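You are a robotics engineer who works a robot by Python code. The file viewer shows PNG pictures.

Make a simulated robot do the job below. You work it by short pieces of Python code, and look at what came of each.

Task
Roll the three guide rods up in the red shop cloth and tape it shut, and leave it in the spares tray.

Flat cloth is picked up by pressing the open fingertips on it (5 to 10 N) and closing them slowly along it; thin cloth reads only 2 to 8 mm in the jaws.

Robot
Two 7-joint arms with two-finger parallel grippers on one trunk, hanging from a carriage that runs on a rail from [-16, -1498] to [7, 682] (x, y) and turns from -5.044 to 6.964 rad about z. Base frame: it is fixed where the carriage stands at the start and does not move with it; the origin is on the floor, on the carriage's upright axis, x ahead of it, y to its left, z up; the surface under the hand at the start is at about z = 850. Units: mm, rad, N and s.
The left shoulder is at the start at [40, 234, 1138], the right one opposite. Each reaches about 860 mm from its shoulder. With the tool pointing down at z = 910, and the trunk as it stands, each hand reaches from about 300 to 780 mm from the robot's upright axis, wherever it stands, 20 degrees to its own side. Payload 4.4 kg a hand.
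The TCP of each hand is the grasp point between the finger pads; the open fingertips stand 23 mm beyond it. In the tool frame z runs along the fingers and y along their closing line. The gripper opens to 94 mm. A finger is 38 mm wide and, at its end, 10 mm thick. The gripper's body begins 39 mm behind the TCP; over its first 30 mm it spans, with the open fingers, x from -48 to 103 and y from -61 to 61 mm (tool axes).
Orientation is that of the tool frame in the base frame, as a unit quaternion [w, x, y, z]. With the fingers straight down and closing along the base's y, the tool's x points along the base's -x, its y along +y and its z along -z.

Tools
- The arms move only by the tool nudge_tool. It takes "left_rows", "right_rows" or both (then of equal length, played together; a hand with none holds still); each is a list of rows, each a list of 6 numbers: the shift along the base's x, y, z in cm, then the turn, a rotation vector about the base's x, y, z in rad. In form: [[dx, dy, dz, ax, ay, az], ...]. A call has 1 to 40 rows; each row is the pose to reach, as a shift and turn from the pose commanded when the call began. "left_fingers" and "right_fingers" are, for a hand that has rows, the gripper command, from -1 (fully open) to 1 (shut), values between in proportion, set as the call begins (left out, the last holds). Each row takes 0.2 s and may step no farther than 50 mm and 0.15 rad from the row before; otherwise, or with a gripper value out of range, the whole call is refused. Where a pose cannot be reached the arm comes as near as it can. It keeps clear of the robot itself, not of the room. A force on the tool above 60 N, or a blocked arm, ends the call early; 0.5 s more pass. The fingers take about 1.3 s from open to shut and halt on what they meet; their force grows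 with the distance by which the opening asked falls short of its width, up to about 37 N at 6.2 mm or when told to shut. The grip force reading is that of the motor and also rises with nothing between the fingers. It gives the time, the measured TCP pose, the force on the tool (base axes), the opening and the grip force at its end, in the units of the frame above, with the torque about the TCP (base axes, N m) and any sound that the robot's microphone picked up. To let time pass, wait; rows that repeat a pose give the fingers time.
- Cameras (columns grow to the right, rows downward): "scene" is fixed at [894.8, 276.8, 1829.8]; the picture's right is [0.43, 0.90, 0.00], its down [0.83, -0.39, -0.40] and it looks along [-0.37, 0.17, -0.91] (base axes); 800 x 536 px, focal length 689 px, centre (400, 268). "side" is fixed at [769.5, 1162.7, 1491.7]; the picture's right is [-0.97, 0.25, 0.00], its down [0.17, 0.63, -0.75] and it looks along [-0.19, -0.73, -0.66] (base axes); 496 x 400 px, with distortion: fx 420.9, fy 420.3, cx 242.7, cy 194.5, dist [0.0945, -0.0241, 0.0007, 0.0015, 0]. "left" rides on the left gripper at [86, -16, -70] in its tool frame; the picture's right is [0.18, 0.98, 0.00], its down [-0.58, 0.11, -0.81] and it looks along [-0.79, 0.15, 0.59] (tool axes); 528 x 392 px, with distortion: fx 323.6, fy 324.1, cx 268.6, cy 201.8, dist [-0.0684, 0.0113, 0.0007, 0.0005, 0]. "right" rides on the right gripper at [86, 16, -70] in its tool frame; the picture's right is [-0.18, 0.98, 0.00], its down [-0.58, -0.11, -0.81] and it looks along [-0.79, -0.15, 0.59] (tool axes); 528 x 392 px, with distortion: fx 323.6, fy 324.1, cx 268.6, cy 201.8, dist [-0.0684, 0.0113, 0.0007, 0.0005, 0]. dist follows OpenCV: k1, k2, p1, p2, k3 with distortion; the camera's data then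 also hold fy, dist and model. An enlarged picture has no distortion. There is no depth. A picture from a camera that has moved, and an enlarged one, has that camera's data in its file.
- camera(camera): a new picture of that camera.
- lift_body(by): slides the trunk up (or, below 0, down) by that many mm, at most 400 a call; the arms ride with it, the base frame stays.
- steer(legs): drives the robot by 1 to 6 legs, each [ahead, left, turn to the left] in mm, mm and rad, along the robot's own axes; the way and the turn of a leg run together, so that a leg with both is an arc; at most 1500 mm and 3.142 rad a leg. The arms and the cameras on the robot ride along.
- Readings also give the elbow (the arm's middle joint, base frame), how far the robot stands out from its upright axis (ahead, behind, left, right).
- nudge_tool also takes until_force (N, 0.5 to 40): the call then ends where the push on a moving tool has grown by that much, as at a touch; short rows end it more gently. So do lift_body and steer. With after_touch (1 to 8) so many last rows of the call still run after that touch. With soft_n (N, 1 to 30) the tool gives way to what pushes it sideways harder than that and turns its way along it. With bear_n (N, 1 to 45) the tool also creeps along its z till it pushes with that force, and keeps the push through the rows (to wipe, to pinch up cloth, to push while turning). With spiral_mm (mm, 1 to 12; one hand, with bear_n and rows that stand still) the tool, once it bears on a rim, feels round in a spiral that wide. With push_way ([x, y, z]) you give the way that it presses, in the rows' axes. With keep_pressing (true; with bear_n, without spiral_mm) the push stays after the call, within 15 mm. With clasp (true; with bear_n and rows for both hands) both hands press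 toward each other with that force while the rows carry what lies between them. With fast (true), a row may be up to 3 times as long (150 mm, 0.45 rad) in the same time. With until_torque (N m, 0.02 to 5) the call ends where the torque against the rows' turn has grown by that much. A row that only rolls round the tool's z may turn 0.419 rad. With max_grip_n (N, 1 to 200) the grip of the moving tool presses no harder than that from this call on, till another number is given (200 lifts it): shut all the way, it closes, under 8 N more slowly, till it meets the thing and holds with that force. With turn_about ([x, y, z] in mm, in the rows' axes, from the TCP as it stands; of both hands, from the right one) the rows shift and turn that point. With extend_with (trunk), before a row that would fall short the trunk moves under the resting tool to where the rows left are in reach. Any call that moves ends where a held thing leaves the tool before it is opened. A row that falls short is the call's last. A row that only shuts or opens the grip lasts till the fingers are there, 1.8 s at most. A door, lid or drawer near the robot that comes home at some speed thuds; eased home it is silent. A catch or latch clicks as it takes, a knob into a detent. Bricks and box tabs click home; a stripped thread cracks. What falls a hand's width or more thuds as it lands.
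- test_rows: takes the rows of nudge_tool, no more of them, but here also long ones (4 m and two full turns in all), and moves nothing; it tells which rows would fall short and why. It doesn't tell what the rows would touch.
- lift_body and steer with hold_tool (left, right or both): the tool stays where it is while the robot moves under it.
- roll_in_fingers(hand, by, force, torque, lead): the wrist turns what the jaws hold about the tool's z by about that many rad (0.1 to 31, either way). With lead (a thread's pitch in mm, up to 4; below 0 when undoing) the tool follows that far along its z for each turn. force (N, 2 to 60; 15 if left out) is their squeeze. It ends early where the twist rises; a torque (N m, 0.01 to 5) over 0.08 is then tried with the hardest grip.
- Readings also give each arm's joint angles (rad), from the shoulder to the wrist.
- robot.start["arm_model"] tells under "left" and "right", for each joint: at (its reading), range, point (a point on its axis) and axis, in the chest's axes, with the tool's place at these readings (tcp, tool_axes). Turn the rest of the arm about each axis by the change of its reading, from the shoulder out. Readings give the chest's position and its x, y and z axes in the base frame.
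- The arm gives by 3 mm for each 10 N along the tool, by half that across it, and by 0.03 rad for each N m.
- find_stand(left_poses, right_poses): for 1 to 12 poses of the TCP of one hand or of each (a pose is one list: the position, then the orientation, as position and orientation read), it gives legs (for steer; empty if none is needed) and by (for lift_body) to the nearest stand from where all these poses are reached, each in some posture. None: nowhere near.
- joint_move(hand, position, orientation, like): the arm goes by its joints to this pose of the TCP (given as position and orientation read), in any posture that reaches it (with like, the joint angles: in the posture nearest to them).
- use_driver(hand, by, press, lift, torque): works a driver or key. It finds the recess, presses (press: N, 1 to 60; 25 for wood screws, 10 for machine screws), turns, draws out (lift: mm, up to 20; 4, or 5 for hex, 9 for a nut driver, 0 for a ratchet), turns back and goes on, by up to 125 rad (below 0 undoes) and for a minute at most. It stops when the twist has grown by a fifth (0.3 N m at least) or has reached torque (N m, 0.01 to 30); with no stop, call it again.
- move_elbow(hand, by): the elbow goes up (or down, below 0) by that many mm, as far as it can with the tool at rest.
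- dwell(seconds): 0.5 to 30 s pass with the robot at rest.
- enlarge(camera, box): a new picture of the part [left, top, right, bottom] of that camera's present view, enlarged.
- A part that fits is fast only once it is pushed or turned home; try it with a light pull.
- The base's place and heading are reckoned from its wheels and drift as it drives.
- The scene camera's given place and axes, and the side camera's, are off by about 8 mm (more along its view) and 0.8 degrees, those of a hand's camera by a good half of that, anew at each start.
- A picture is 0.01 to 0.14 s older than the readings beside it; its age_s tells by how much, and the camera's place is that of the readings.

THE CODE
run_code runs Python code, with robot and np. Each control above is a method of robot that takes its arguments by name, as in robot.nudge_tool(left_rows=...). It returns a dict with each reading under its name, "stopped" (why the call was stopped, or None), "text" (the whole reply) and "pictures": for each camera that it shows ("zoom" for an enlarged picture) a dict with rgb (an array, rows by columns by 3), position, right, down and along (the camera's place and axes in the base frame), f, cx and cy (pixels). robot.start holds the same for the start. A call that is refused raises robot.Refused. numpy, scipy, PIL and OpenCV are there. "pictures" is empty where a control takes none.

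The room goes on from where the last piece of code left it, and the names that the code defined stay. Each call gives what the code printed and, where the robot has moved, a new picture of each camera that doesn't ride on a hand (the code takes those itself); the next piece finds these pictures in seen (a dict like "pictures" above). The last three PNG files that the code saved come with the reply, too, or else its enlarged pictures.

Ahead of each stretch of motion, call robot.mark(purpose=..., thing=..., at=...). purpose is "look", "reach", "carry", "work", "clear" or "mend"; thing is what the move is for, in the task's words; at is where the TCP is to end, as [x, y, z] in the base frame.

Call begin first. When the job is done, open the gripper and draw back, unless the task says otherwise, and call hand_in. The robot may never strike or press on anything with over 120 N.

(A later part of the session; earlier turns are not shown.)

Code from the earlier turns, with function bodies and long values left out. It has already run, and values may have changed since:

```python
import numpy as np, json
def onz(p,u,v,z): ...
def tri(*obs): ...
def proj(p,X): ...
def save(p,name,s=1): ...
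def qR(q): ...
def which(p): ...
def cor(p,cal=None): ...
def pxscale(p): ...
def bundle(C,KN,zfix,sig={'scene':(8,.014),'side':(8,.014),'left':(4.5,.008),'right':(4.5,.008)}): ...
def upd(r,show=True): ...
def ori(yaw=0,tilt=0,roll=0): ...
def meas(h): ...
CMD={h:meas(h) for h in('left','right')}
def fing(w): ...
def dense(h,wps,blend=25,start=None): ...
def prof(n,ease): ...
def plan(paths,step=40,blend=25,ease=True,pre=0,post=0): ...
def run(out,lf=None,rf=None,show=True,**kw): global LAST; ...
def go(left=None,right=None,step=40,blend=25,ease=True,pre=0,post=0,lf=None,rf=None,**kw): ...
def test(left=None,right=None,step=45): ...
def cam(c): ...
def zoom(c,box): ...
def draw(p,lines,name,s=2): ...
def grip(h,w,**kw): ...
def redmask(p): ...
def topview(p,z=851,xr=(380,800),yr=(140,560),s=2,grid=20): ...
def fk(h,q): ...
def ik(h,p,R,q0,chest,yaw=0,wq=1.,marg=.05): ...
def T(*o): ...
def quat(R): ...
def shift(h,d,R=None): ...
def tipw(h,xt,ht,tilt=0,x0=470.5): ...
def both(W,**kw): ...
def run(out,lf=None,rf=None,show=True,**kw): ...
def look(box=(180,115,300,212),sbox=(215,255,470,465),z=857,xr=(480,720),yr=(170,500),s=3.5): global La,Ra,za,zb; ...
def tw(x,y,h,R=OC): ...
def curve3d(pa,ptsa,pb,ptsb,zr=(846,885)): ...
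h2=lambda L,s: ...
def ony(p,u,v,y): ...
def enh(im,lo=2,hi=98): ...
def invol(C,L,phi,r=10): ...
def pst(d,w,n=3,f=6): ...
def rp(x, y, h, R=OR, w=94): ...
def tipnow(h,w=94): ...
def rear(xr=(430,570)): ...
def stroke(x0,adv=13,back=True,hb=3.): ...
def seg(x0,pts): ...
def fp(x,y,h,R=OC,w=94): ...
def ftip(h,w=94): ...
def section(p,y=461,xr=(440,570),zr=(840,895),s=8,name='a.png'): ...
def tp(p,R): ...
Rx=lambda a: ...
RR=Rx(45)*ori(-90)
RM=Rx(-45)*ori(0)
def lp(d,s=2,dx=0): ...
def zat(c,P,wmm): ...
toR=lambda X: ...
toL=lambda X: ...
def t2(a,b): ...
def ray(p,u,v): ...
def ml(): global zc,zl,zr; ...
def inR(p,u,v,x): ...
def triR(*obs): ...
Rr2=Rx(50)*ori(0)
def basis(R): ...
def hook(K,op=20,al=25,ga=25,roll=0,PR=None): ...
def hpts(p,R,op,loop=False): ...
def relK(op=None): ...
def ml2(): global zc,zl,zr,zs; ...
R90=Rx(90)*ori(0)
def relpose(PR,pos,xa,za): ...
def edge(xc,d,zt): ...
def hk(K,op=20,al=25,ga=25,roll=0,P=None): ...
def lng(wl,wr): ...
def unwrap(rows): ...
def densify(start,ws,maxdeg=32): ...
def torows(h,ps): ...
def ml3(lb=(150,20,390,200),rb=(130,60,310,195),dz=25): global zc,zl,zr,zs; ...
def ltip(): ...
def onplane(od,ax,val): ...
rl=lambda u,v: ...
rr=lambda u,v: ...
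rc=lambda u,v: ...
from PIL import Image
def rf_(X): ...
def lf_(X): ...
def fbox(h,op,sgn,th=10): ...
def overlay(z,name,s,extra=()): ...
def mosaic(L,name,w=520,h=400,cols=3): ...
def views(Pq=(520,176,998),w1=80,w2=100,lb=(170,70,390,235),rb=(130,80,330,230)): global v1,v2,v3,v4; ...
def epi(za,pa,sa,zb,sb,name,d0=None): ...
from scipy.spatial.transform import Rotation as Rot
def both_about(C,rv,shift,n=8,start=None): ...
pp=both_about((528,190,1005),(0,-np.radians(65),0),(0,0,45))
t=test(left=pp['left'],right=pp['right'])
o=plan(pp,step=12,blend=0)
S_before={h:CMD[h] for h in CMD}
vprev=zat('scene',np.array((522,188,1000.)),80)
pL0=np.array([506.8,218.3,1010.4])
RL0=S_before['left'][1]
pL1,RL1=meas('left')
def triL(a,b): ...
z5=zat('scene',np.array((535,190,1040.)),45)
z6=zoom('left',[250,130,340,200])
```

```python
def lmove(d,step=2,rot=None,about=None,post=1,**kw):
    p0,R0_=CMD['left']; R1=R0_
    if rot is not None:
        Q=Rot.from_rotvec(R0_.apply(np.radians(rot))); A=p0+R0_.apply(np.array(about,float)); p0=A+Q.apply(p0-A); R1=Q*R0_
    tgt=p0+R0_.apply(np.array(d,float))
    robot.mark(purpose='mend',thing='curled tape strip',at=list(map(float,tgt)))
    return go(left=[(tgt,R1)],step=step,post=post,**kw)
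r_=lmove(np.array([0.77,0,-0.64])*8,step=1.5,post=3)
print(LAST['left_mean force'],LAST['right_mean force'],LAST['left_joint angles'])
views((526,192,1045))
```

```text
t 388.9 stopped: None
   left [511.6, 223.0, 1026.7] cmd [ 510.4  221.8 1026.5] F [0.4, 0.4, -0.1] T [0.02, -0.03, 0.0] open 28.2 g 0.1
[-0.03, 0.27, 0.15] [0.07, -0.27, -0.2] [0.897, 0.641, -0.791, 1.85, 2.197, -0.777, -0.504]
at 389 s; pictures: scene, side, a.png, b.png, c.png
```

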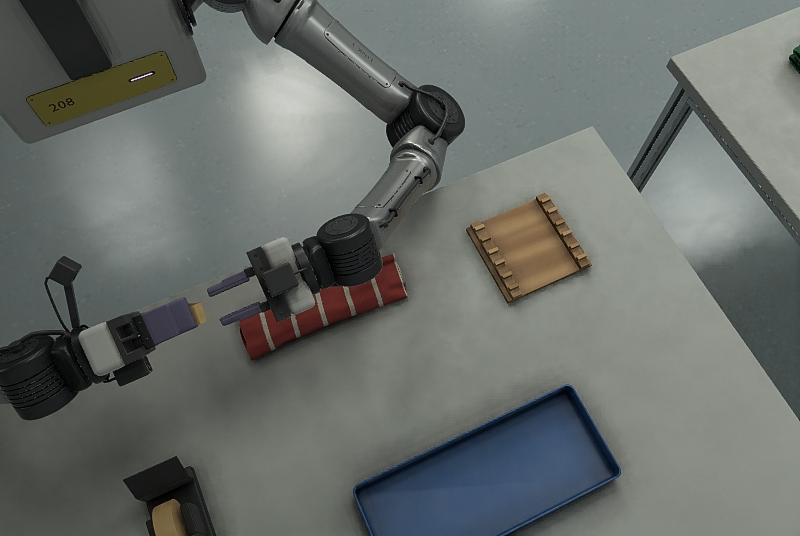

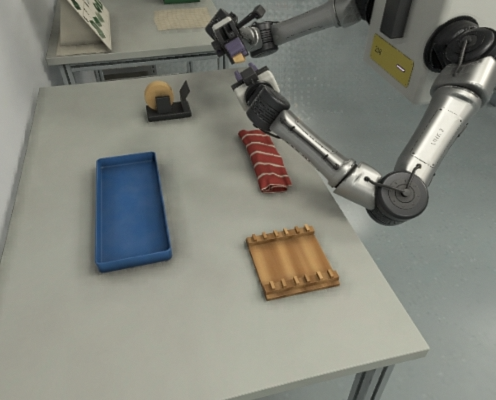

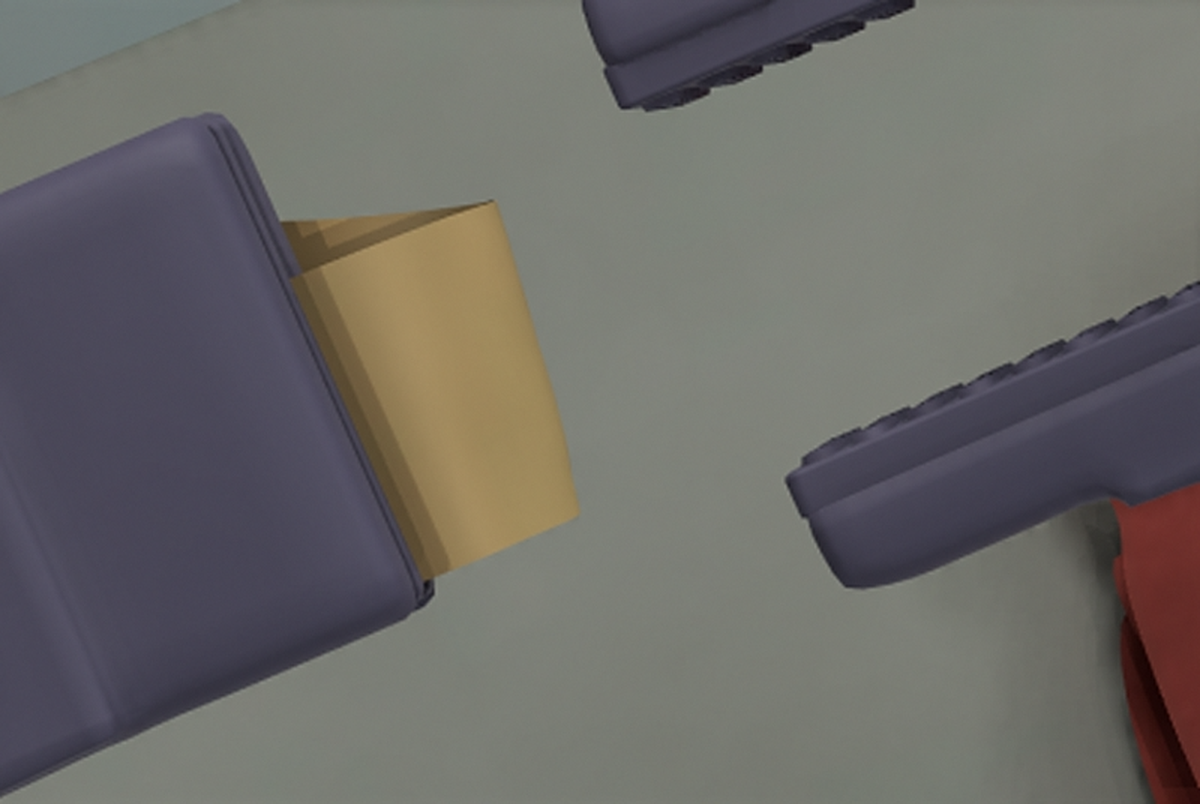

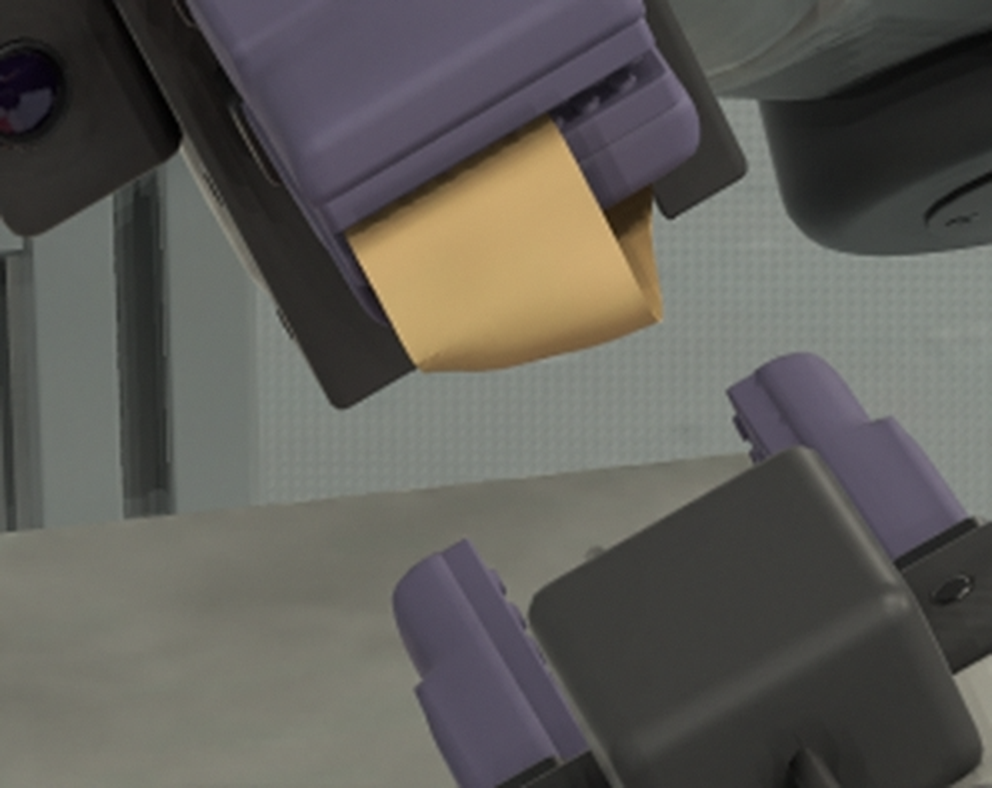

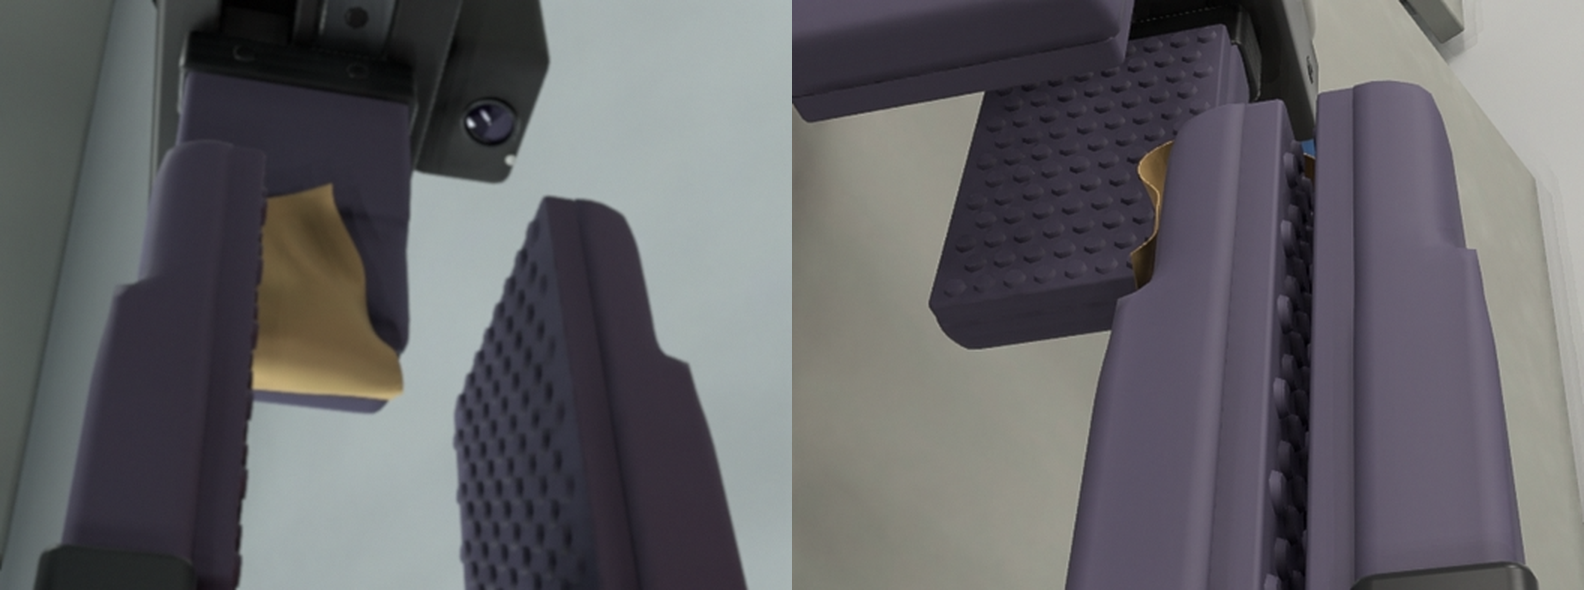

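```python
from scipy.spatial.transform import Slerp
def Rz(a): return Rot.from_rotvec([0,0,np.radians(a)])
def Ry(a): return Rot.from_rotvec([0,np.radians(a),0])
def RxD(a): return Rot.from_rotvec([np.radians(a),0,0])
def relL(phi,tipc,sig=0):
    # left pose in the right tool frame; tipc=(x,n,z) of the left fingertip centre
    f=np.radians(phi); en=np.array([0,-1.,0]); ez=np.array([0,0,1.])
    xl=-np.cos(f)*ez+np.sin(f)*en; zl=-np.cos(f)*en-np.sin(f)*ez
    R=Rot.from_matrix(np.c_[xl,np.cross(zl,xl),zl])*Rz(sig)
    t=np.array([tipc[0],-tipc[1],tipc[2]],float)
    return t-R.apply([0,0,23.]),R
def comp(A,B): return A[0]+A[1].apply(B[0]),A[1]*B[1]
def invp(A): return -A[1].inv().apply(A[0]),A[1].inv()
def relnow(src='meas'):
    Pr_,Pl_=(meas('right'),meas('left')) if src=='meas' else (CMD['right'],CMD['left'])
    p,R=comp(invp(Pr_),Pl_); t=p+R.apply([0,0,23.]); zl=R.apply([0,0,1.])
    return np.round([t[0],-t[1],t[2]],1), round(float(np.degrees(np.arctan2(-zl[2],zl[1]))),1)
def arcG(phi,Ls):
    th=np.radians(180-phi)
    if abs(th)<1e-3: return np.array([0,23+Ls])
    return np.array([Ls/th*(1-np.cos(th)),23+Ls/th*np.sin(th)])
def legpose(phi,Ls=28,off=2,xc=0,dep=1.5,sig=0):
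    f=np.radians(phi); G=arcG(phi,Ls); hd=np.array([np.sin(f),-np.cos(f)]); zl=np.array([-np.cos(f),-np.sin(f)])
    c=G+off*hd+dep*zl
    return relL(phi,(xc,c[0],c[1]),sig)
print(relnow(),relnow('cmd'))
Pm2=np.array([585,175,1020.]); Rv=Rz(-45)*R90; PV=tp(Pm2,Rv)
def slerp(Ra,Rb,t): return Slerp([0,1],Rot.concatenate([Ra,Rb]))([t])[0]
tipR=CMD['right'][0]+CMD['right'][1].apply([0,0,23.]); t0,ph0=relnow('cmd')
pa={'left':[],'right':[]}
for t in np.linspace(0,1,9)[1:]:
    Pr_=tp(tipR*(1-t)+Pm2*t,slerp(CMD['right'][1],Rv,t))
    c=(1-t)**2*t0+2*t*(1-t)*np.array([0,52,36.])+t*t*np.array([2,30,22.])
    pa['right'].append(Pr_); pa['left'].append(comp(Pr_,relL(90*(1-t),c)))
# the later tour, for the reach test only
tour={'left':[],'right':[]}
LF=tw(478,327,16,ori(-92,0,0))
keys=[(0,Rv,Pm2),(45,Rz(-22)*R90,(570,180,1020)),(90,Ry(-30)*R90,(550,190,1020)),(135,Rz(-10)*RxD(-10)*Ry(-75)*R90,(530,210,1010)),(180,Rz(-30)*RxD(-15)*Ry(-90)*R90,(500,250,990)),(200,Rz(-65)*RxD(-22)*Ry(-90)*R90,(465,300,950))]
for ph,R_,p_ in keys:
    Pr_=tp(np.array(p_,float),R_); tour['right'].append(Pr_); tour['left'].append(comp(Pr_,legpose(ph)))
tour['left'].append(LF); tour['right'].append(comp(LF,invp(legpose(205))))
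print(tour['right'][-1][0],np.round(tour['right'][-1][1].as_matrix(),2),LF[0])
test(left=pa['left'],right=pa['right'])
test(left=pa['left']+tour['left'],right=pa['right']+tour['right'],step=90)
```

```text
(array([-6.4, 41.5, 46.3]), 89.8) (array([-4.1, 40.8, 46.8]), 90.1)
[428.06540637 328.74375443 883.2325686 ] [[ 0.03  0.42  0.91]
 [ 1.   -0.01 -0.03]
 [-0.    0.91 -0.42]] [478. 327. 889.]
every row is in reach
every row is in reach
at 389 s; pictures: scene, side
```

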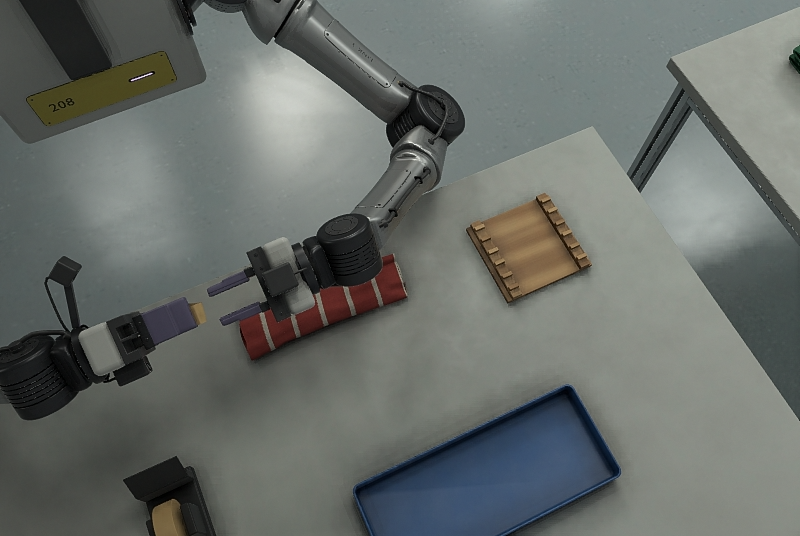

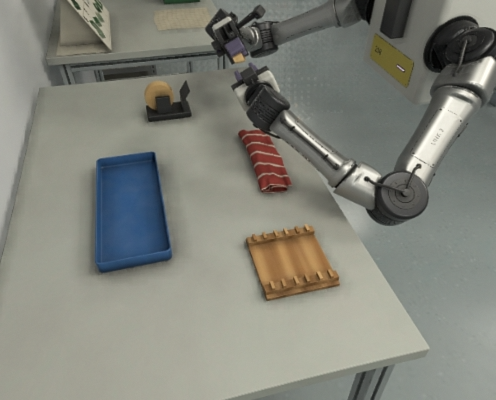

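```python
def opn(mm): return float(np.clip(1-2*mm/94,-1,1))
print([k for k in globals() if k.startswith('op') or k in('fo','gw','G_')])
robot.mark(purpose='mend',thing='curled tape strip',at=list(map(float,pa['left'][-1][0])))
r_=go(left=pa['left'],right=pa['right'],step=24,blend=0,post=1,lf=opn(34))
print(relnow(),relnow('cmd'))
views((575,182,1020),70,90,(170,70,390,235),(130,80,330,230))
```

```text
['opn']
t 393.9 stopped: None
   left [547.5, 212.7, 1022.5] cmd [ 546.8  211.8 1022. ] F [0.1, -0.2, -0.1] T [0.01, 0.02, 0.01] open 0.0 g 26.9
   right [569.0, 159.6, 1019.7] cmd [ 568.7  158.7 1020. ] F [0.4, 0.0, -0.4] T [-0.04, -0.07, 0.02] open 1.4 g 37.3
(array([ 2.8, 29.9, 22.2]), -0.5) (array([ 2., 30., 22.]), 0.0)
at 394 s; pictures: scene, side, a.png, b.png, c.png
```

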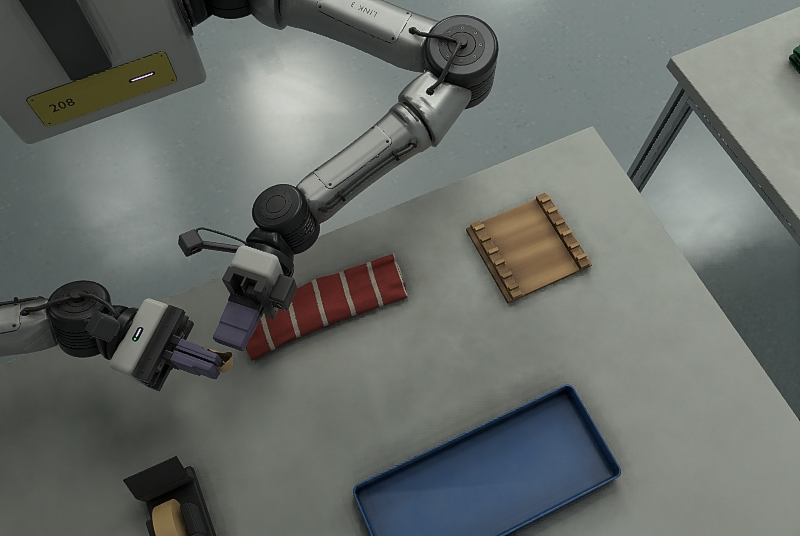

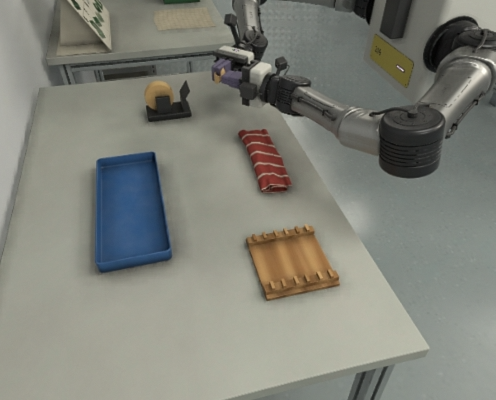

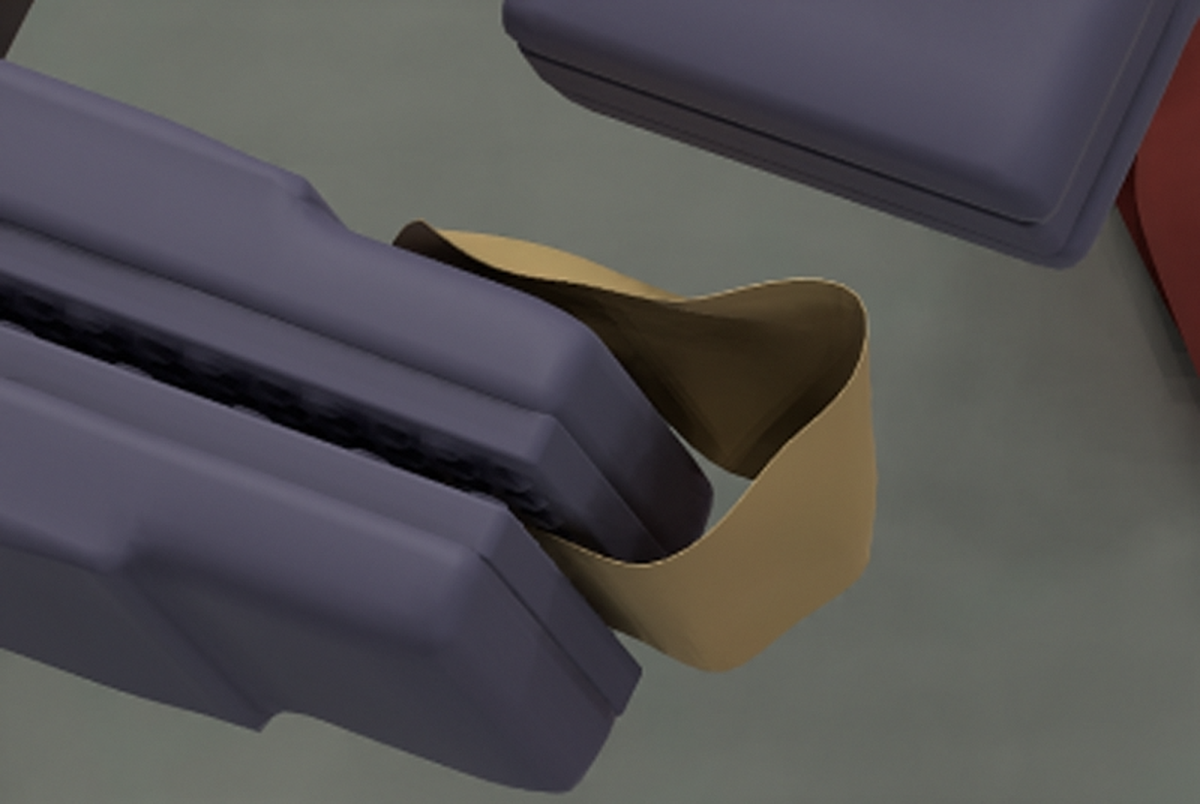

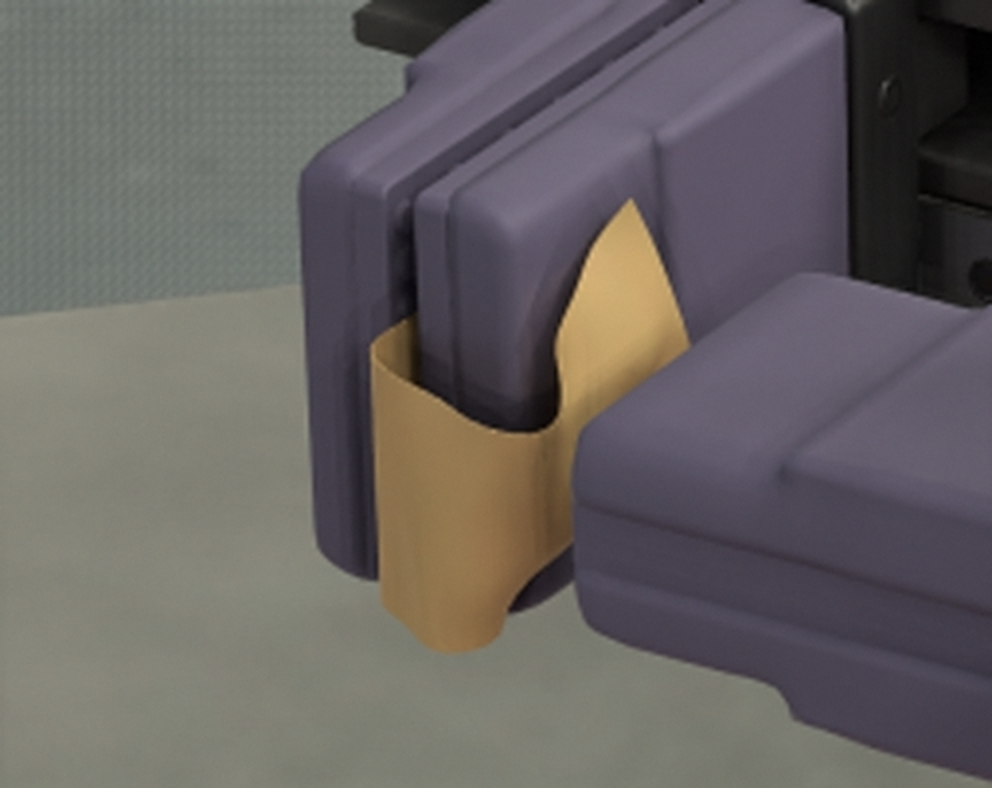

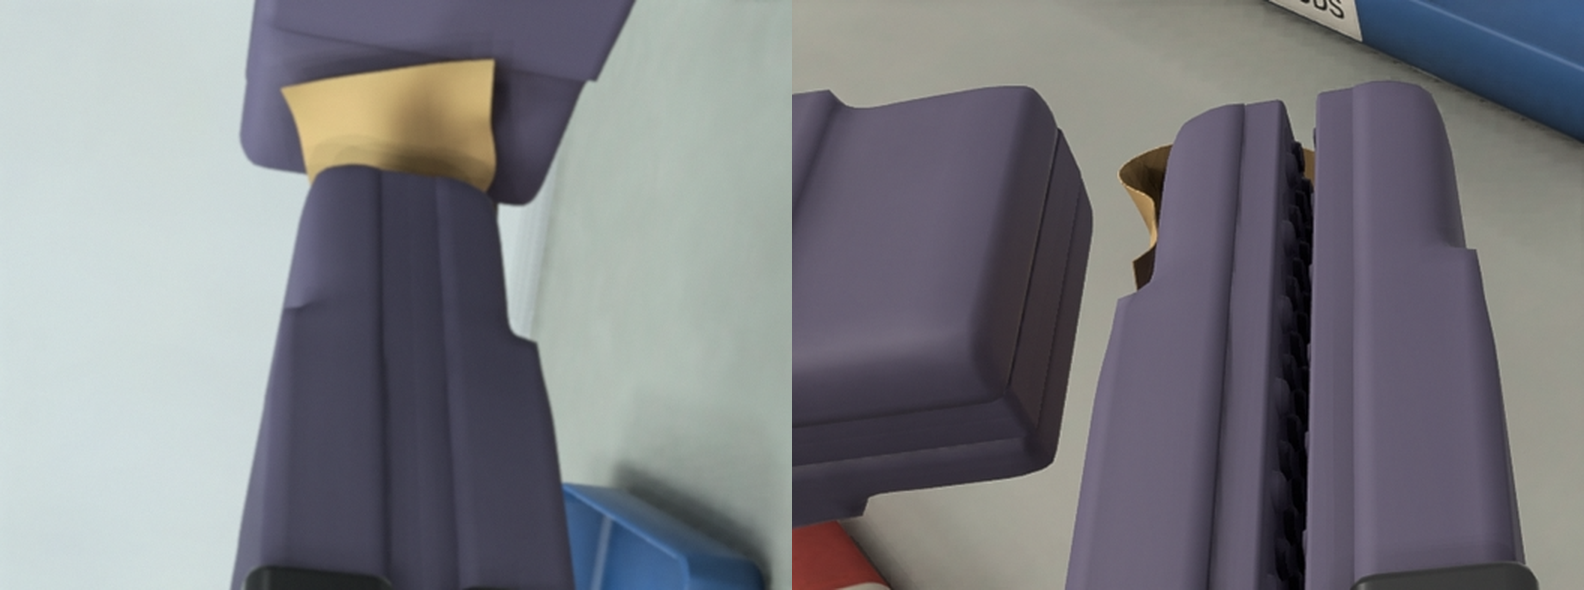

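```python
r_=go(left=[CMD['left']],lf=36,post=2)
views((575,182,1020),70,90,(170,70,390,235),(130,80,330,230))
overlay(v1,'a.png',1.5); overlay(v2,'b.png',2.0); overlay(v3,'c.png',2.0)
```

```text
t 395.2 stopped: None
   left [547.6, 212.7, 1022.4] cmd [ 546.8  211.8 1022. ] F [-1.0, 0.4, 0.7] T [-0.01, -0.01, 0.02] open 36.2 g 0.1
at 395 s; pictures: scene, side, a.png, b.png, c.png
```

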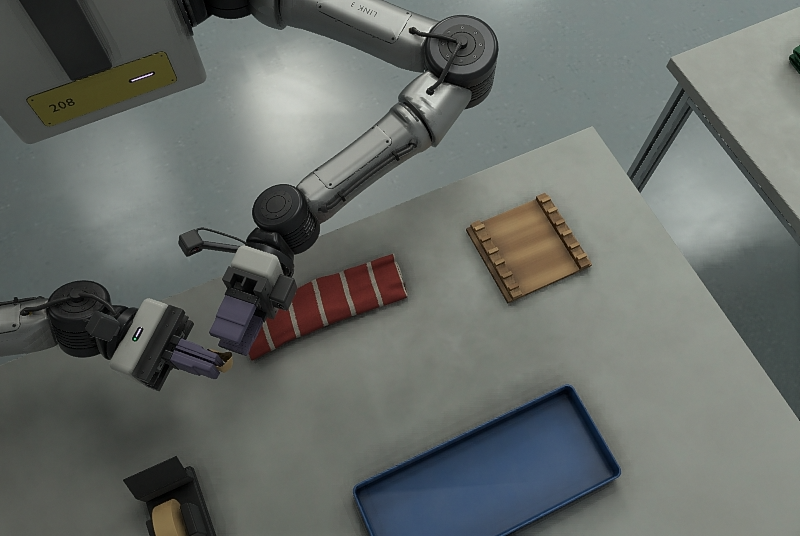

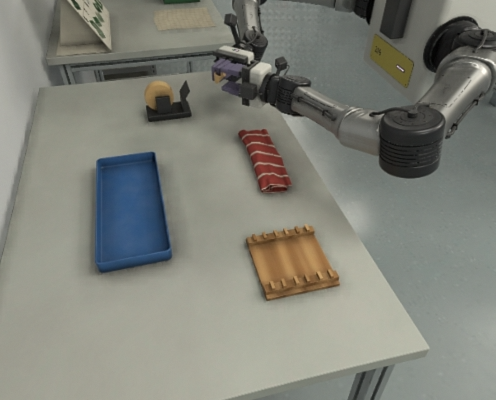

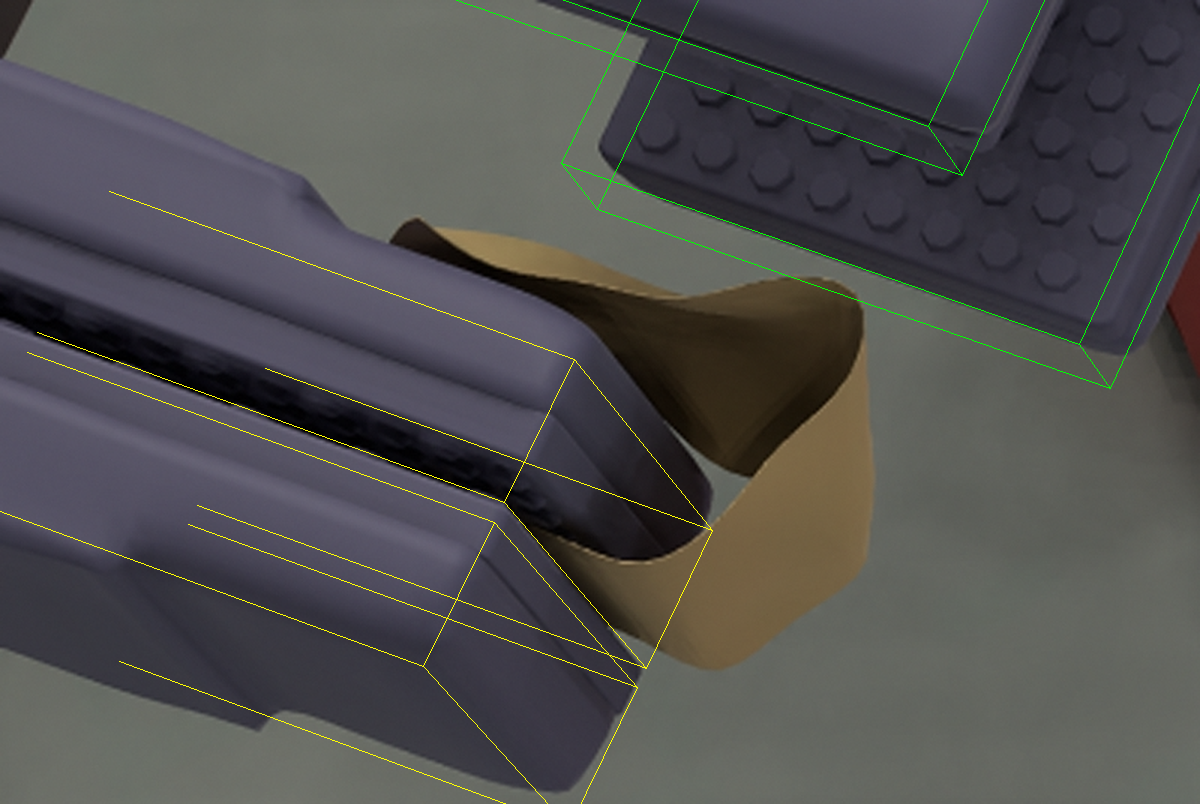

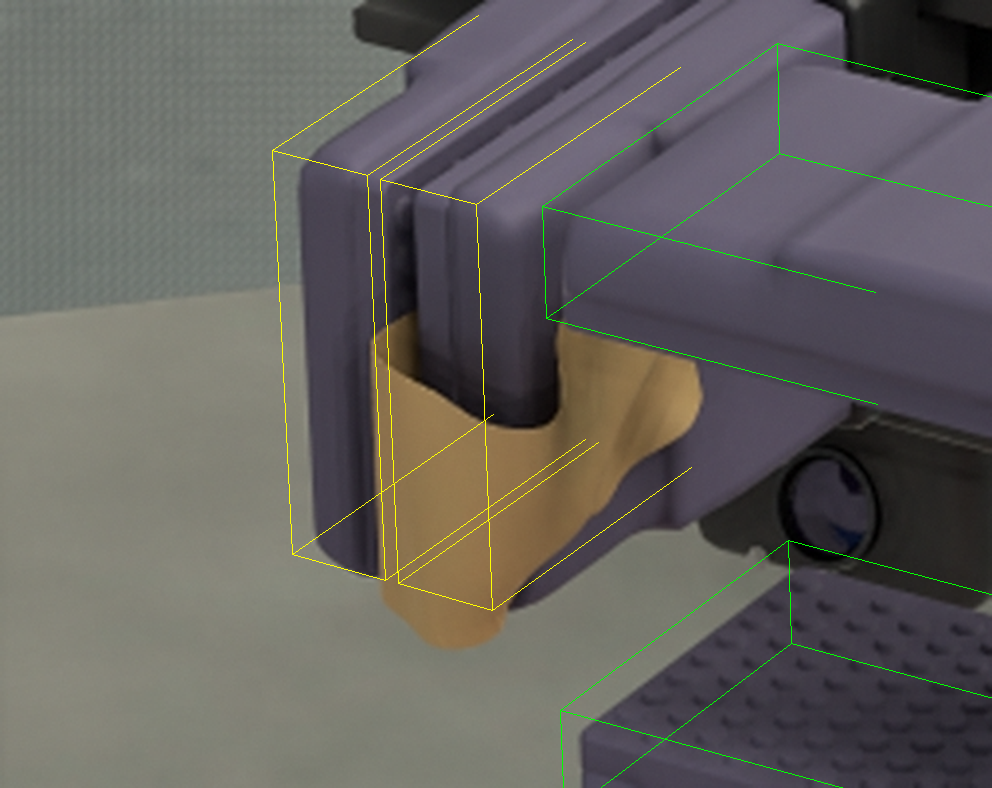

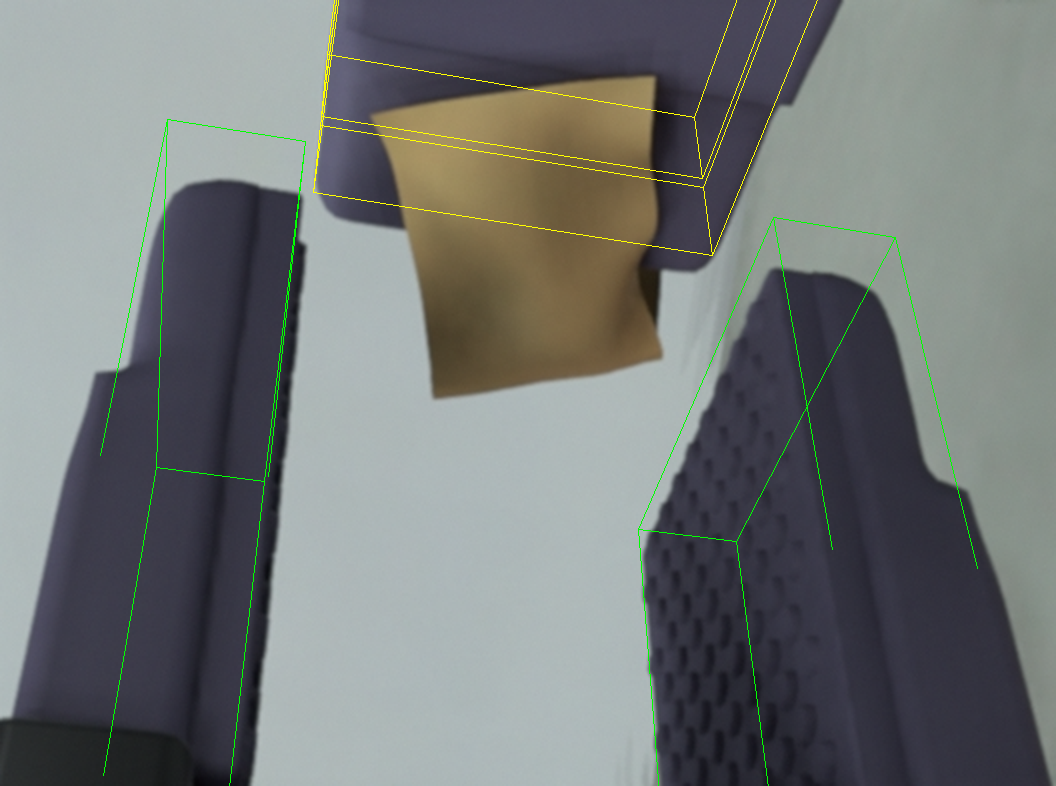

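```python
def T3(sc=None,sd=None,lf=None,rt=None):
    o=[]
    if sc: o.append((v1,sc[0]/1.5,sc[1]/1.5))
    if sd: o.append((v2,sd[0]/2,sd[1]/2))
    if lf: o.append((v3,lf[0]/2,lf[1]/2))
    if rt: o.append((v4,rt[0]/1.5,rt[1]/1.5))
    X,e=T(*o); return 'L',lf_(X),'R',rf_(X),e
print('pad -x',T3((1120,335),(583,735),(645,548)))
print('pad +x',T3((600,147),None,(775,268)))
print('U end',T3((415,218),(631,198),(371,116)))
print('L end',T3(None,(697,380),(656,76)),T3((392,243),None,(656,76)))
print('U crest',T3((858,305),(520,428),(433,398)))
print('L crest',T3((868,560),(455,648),(662,356)))
print('U trough',T3((670,297),None,(415,265)),T3((560,278),None,(400,190)))
print('Rtip n corner U',T3((548,412),(450,205),None))
```

```text
pad -x ('L', array([-20.2,  19.3,  20.9]), 'R', array([-17. ,  32. ,  42.6]), [0.8, 0.8, 0.7])
pad +x ('L', array([16.9, 18.8, 20.6]), 'R', array([-16.4,  32.1,   5.5]), [0.5, 0.5])
U end ('L', array([ 14.1, -13.1,  35.6]), 'R', array([15.4, 17.1,  8.5]), [0.8, 0.1, 0.7])
L end ('L', array([22.5,  7.8, 34.3]), 'R', array([-5.5, 18.3,  0.1]), [0.8, 0.8]) ('L', array([23.1,  8.2, 33.5]), 'R', array([-5.9, 19.1, -0.5]), [0.5, 0.5])
U crest ('L', array([-11.9,  -3.6,  30.2]), 'R', array([ 5.9, 22.7, 34.5]), [0.6, 0.5, 0.3])
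L crest ('L', array([-11.3,  19.7,  39.9]), 'R', array([-17.4,  13. ,  33.9]), [0.9, 0.8, 0.4])
U trough ('L', array([-0.8, -7.1, 34.4]), 'R', array([ 9.5, 18.4, 23.3]), [0.2, 0.2]) ('L', array([ 5.8, -9.4, 36. ]), 'R', array([11.8, 16.7, 16.8]), [0.3, 0.3])
Rtip n corner U ('L', array([  0.3, -15.6,  45.4]), 'R', array([17.9,  7.4, 22.4]), [0.1, 0.1])
at 395 s; pictures: none, as the robot has not moved
```

```python
r_=lmove((-2.6,4.4,13.0),step=5,rot=(0,0,-19),about=(0,0,0),post=2)
print(relnow(),relnow('cmd'),LAST['left_mean force'])
views((575,182,1020),70,90,(170,70,390,235),(130,80,330,230))
```

```text
t 400.5 stopped: None
   left [557.6, 205.8, 1016.7] cmd [ 557.8  204.4 1017.6] F [-0.6, -0.3, -0.8] T [-0.01, 0.01, -0.02] open 36.2 g 0.1
(array([-3.2, 17.8, 24.6]), -0.4) (array([-2.4, 17. , 24.6]), 0.0) [-0.13, -0.01, 0.32]
at 401 s; pictures: scene, side, a.png, b.png, c.png
```

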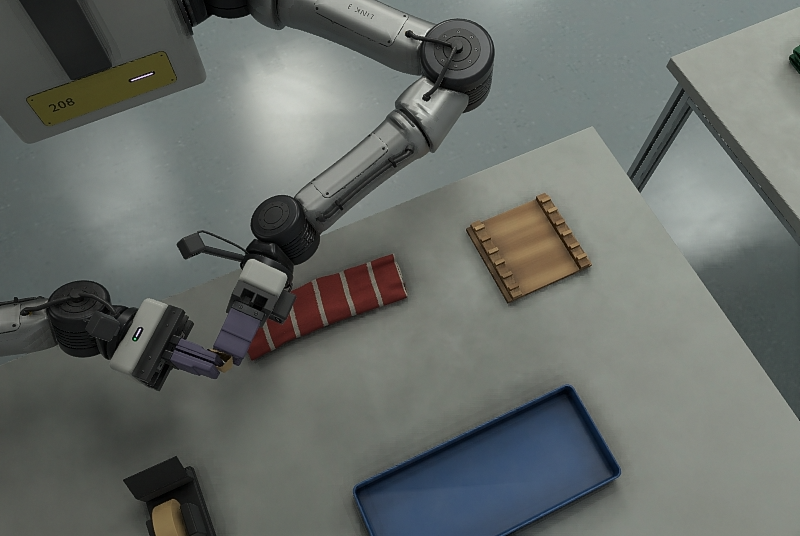

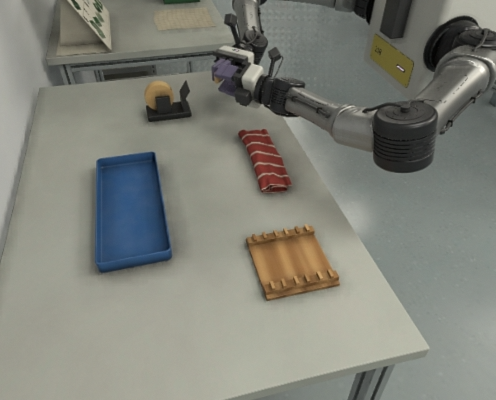

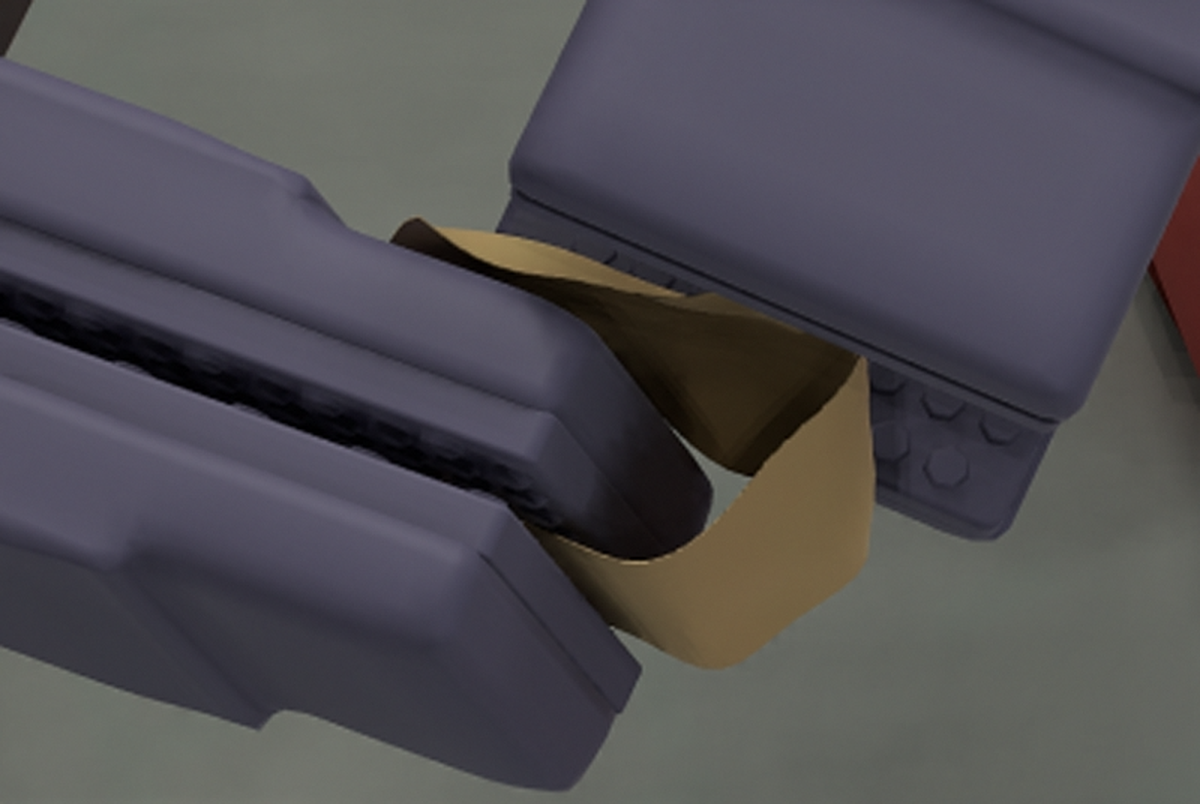

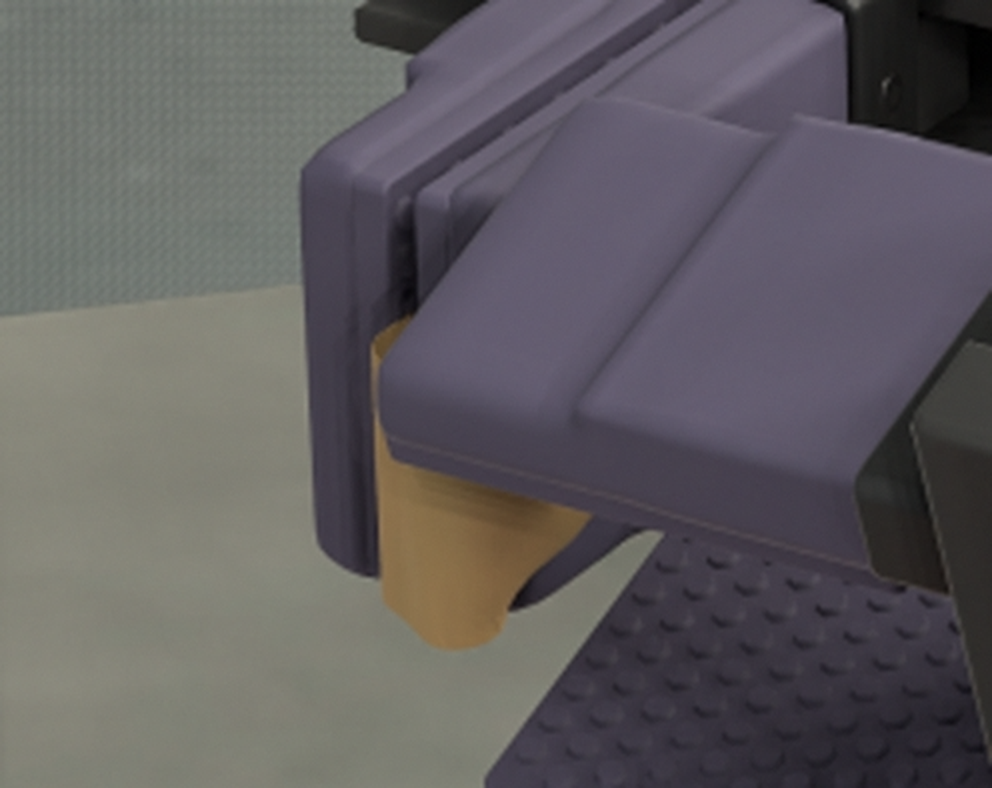

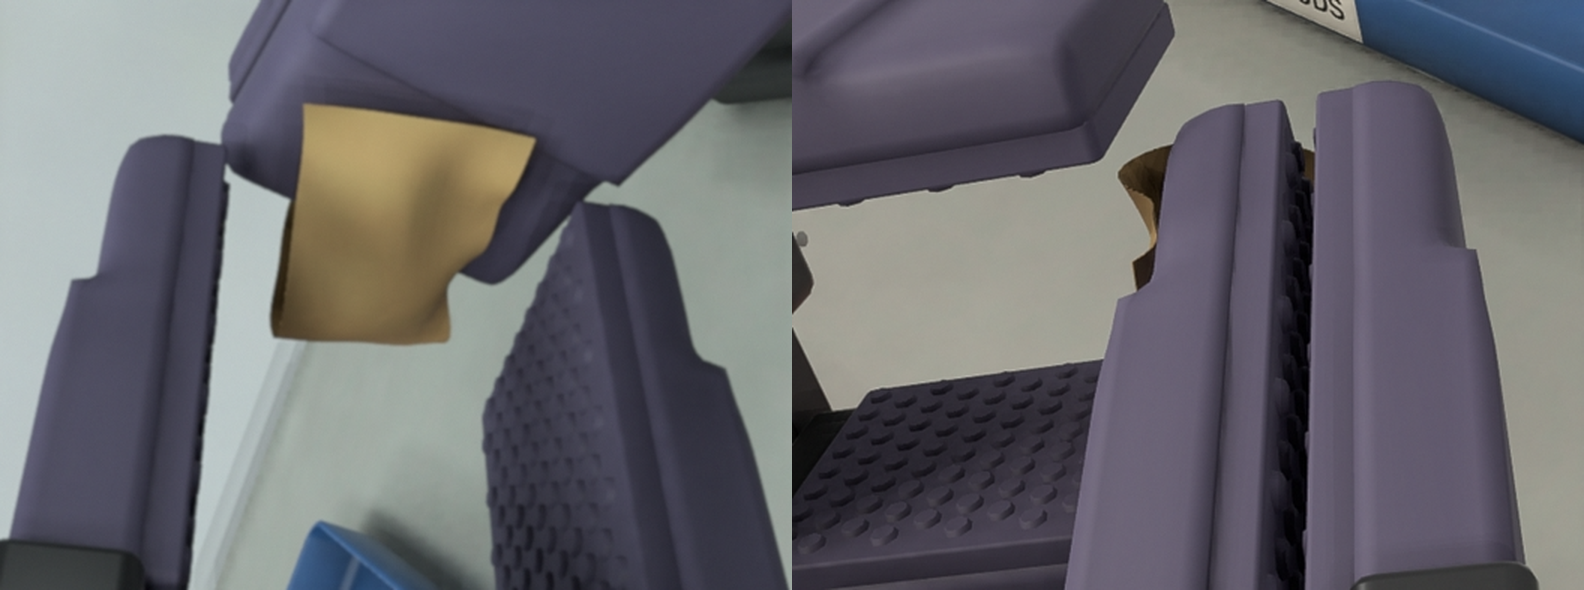

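```python
r_=lmove((0.5,0,6.5),step=0.8,post=2,lf=30,until_force=1.5)
print(relnow(),relnow('cmd'),LAST.get('left_mean force'),LAST.get('right_mean force'))
views((578,182,1020),70,90,(170,70,390,235),(130,80,330,230))
```

```text
t 402.1 stopped: stopped in row 4 (left hand): the force on the tool changed by as much as was asked (hand on the other arm); the commanded pose now lies on the row's line, as far along as the tool got
   left [560.0, 204.1, 1017.8] cmd [ 560.   204.1 1017.8] F [-0.5, 0.9, 0.2] T [-0.01, 0.03, 0.0] open 30.1 g 0.0
(array([-2.1, 15.1, 25.2]), -0.3) (array([-2.2, 15.3, 25.9]), 0.0) None None
at 402 s; pictures: scene, side, a.png, b.png, c.png
```

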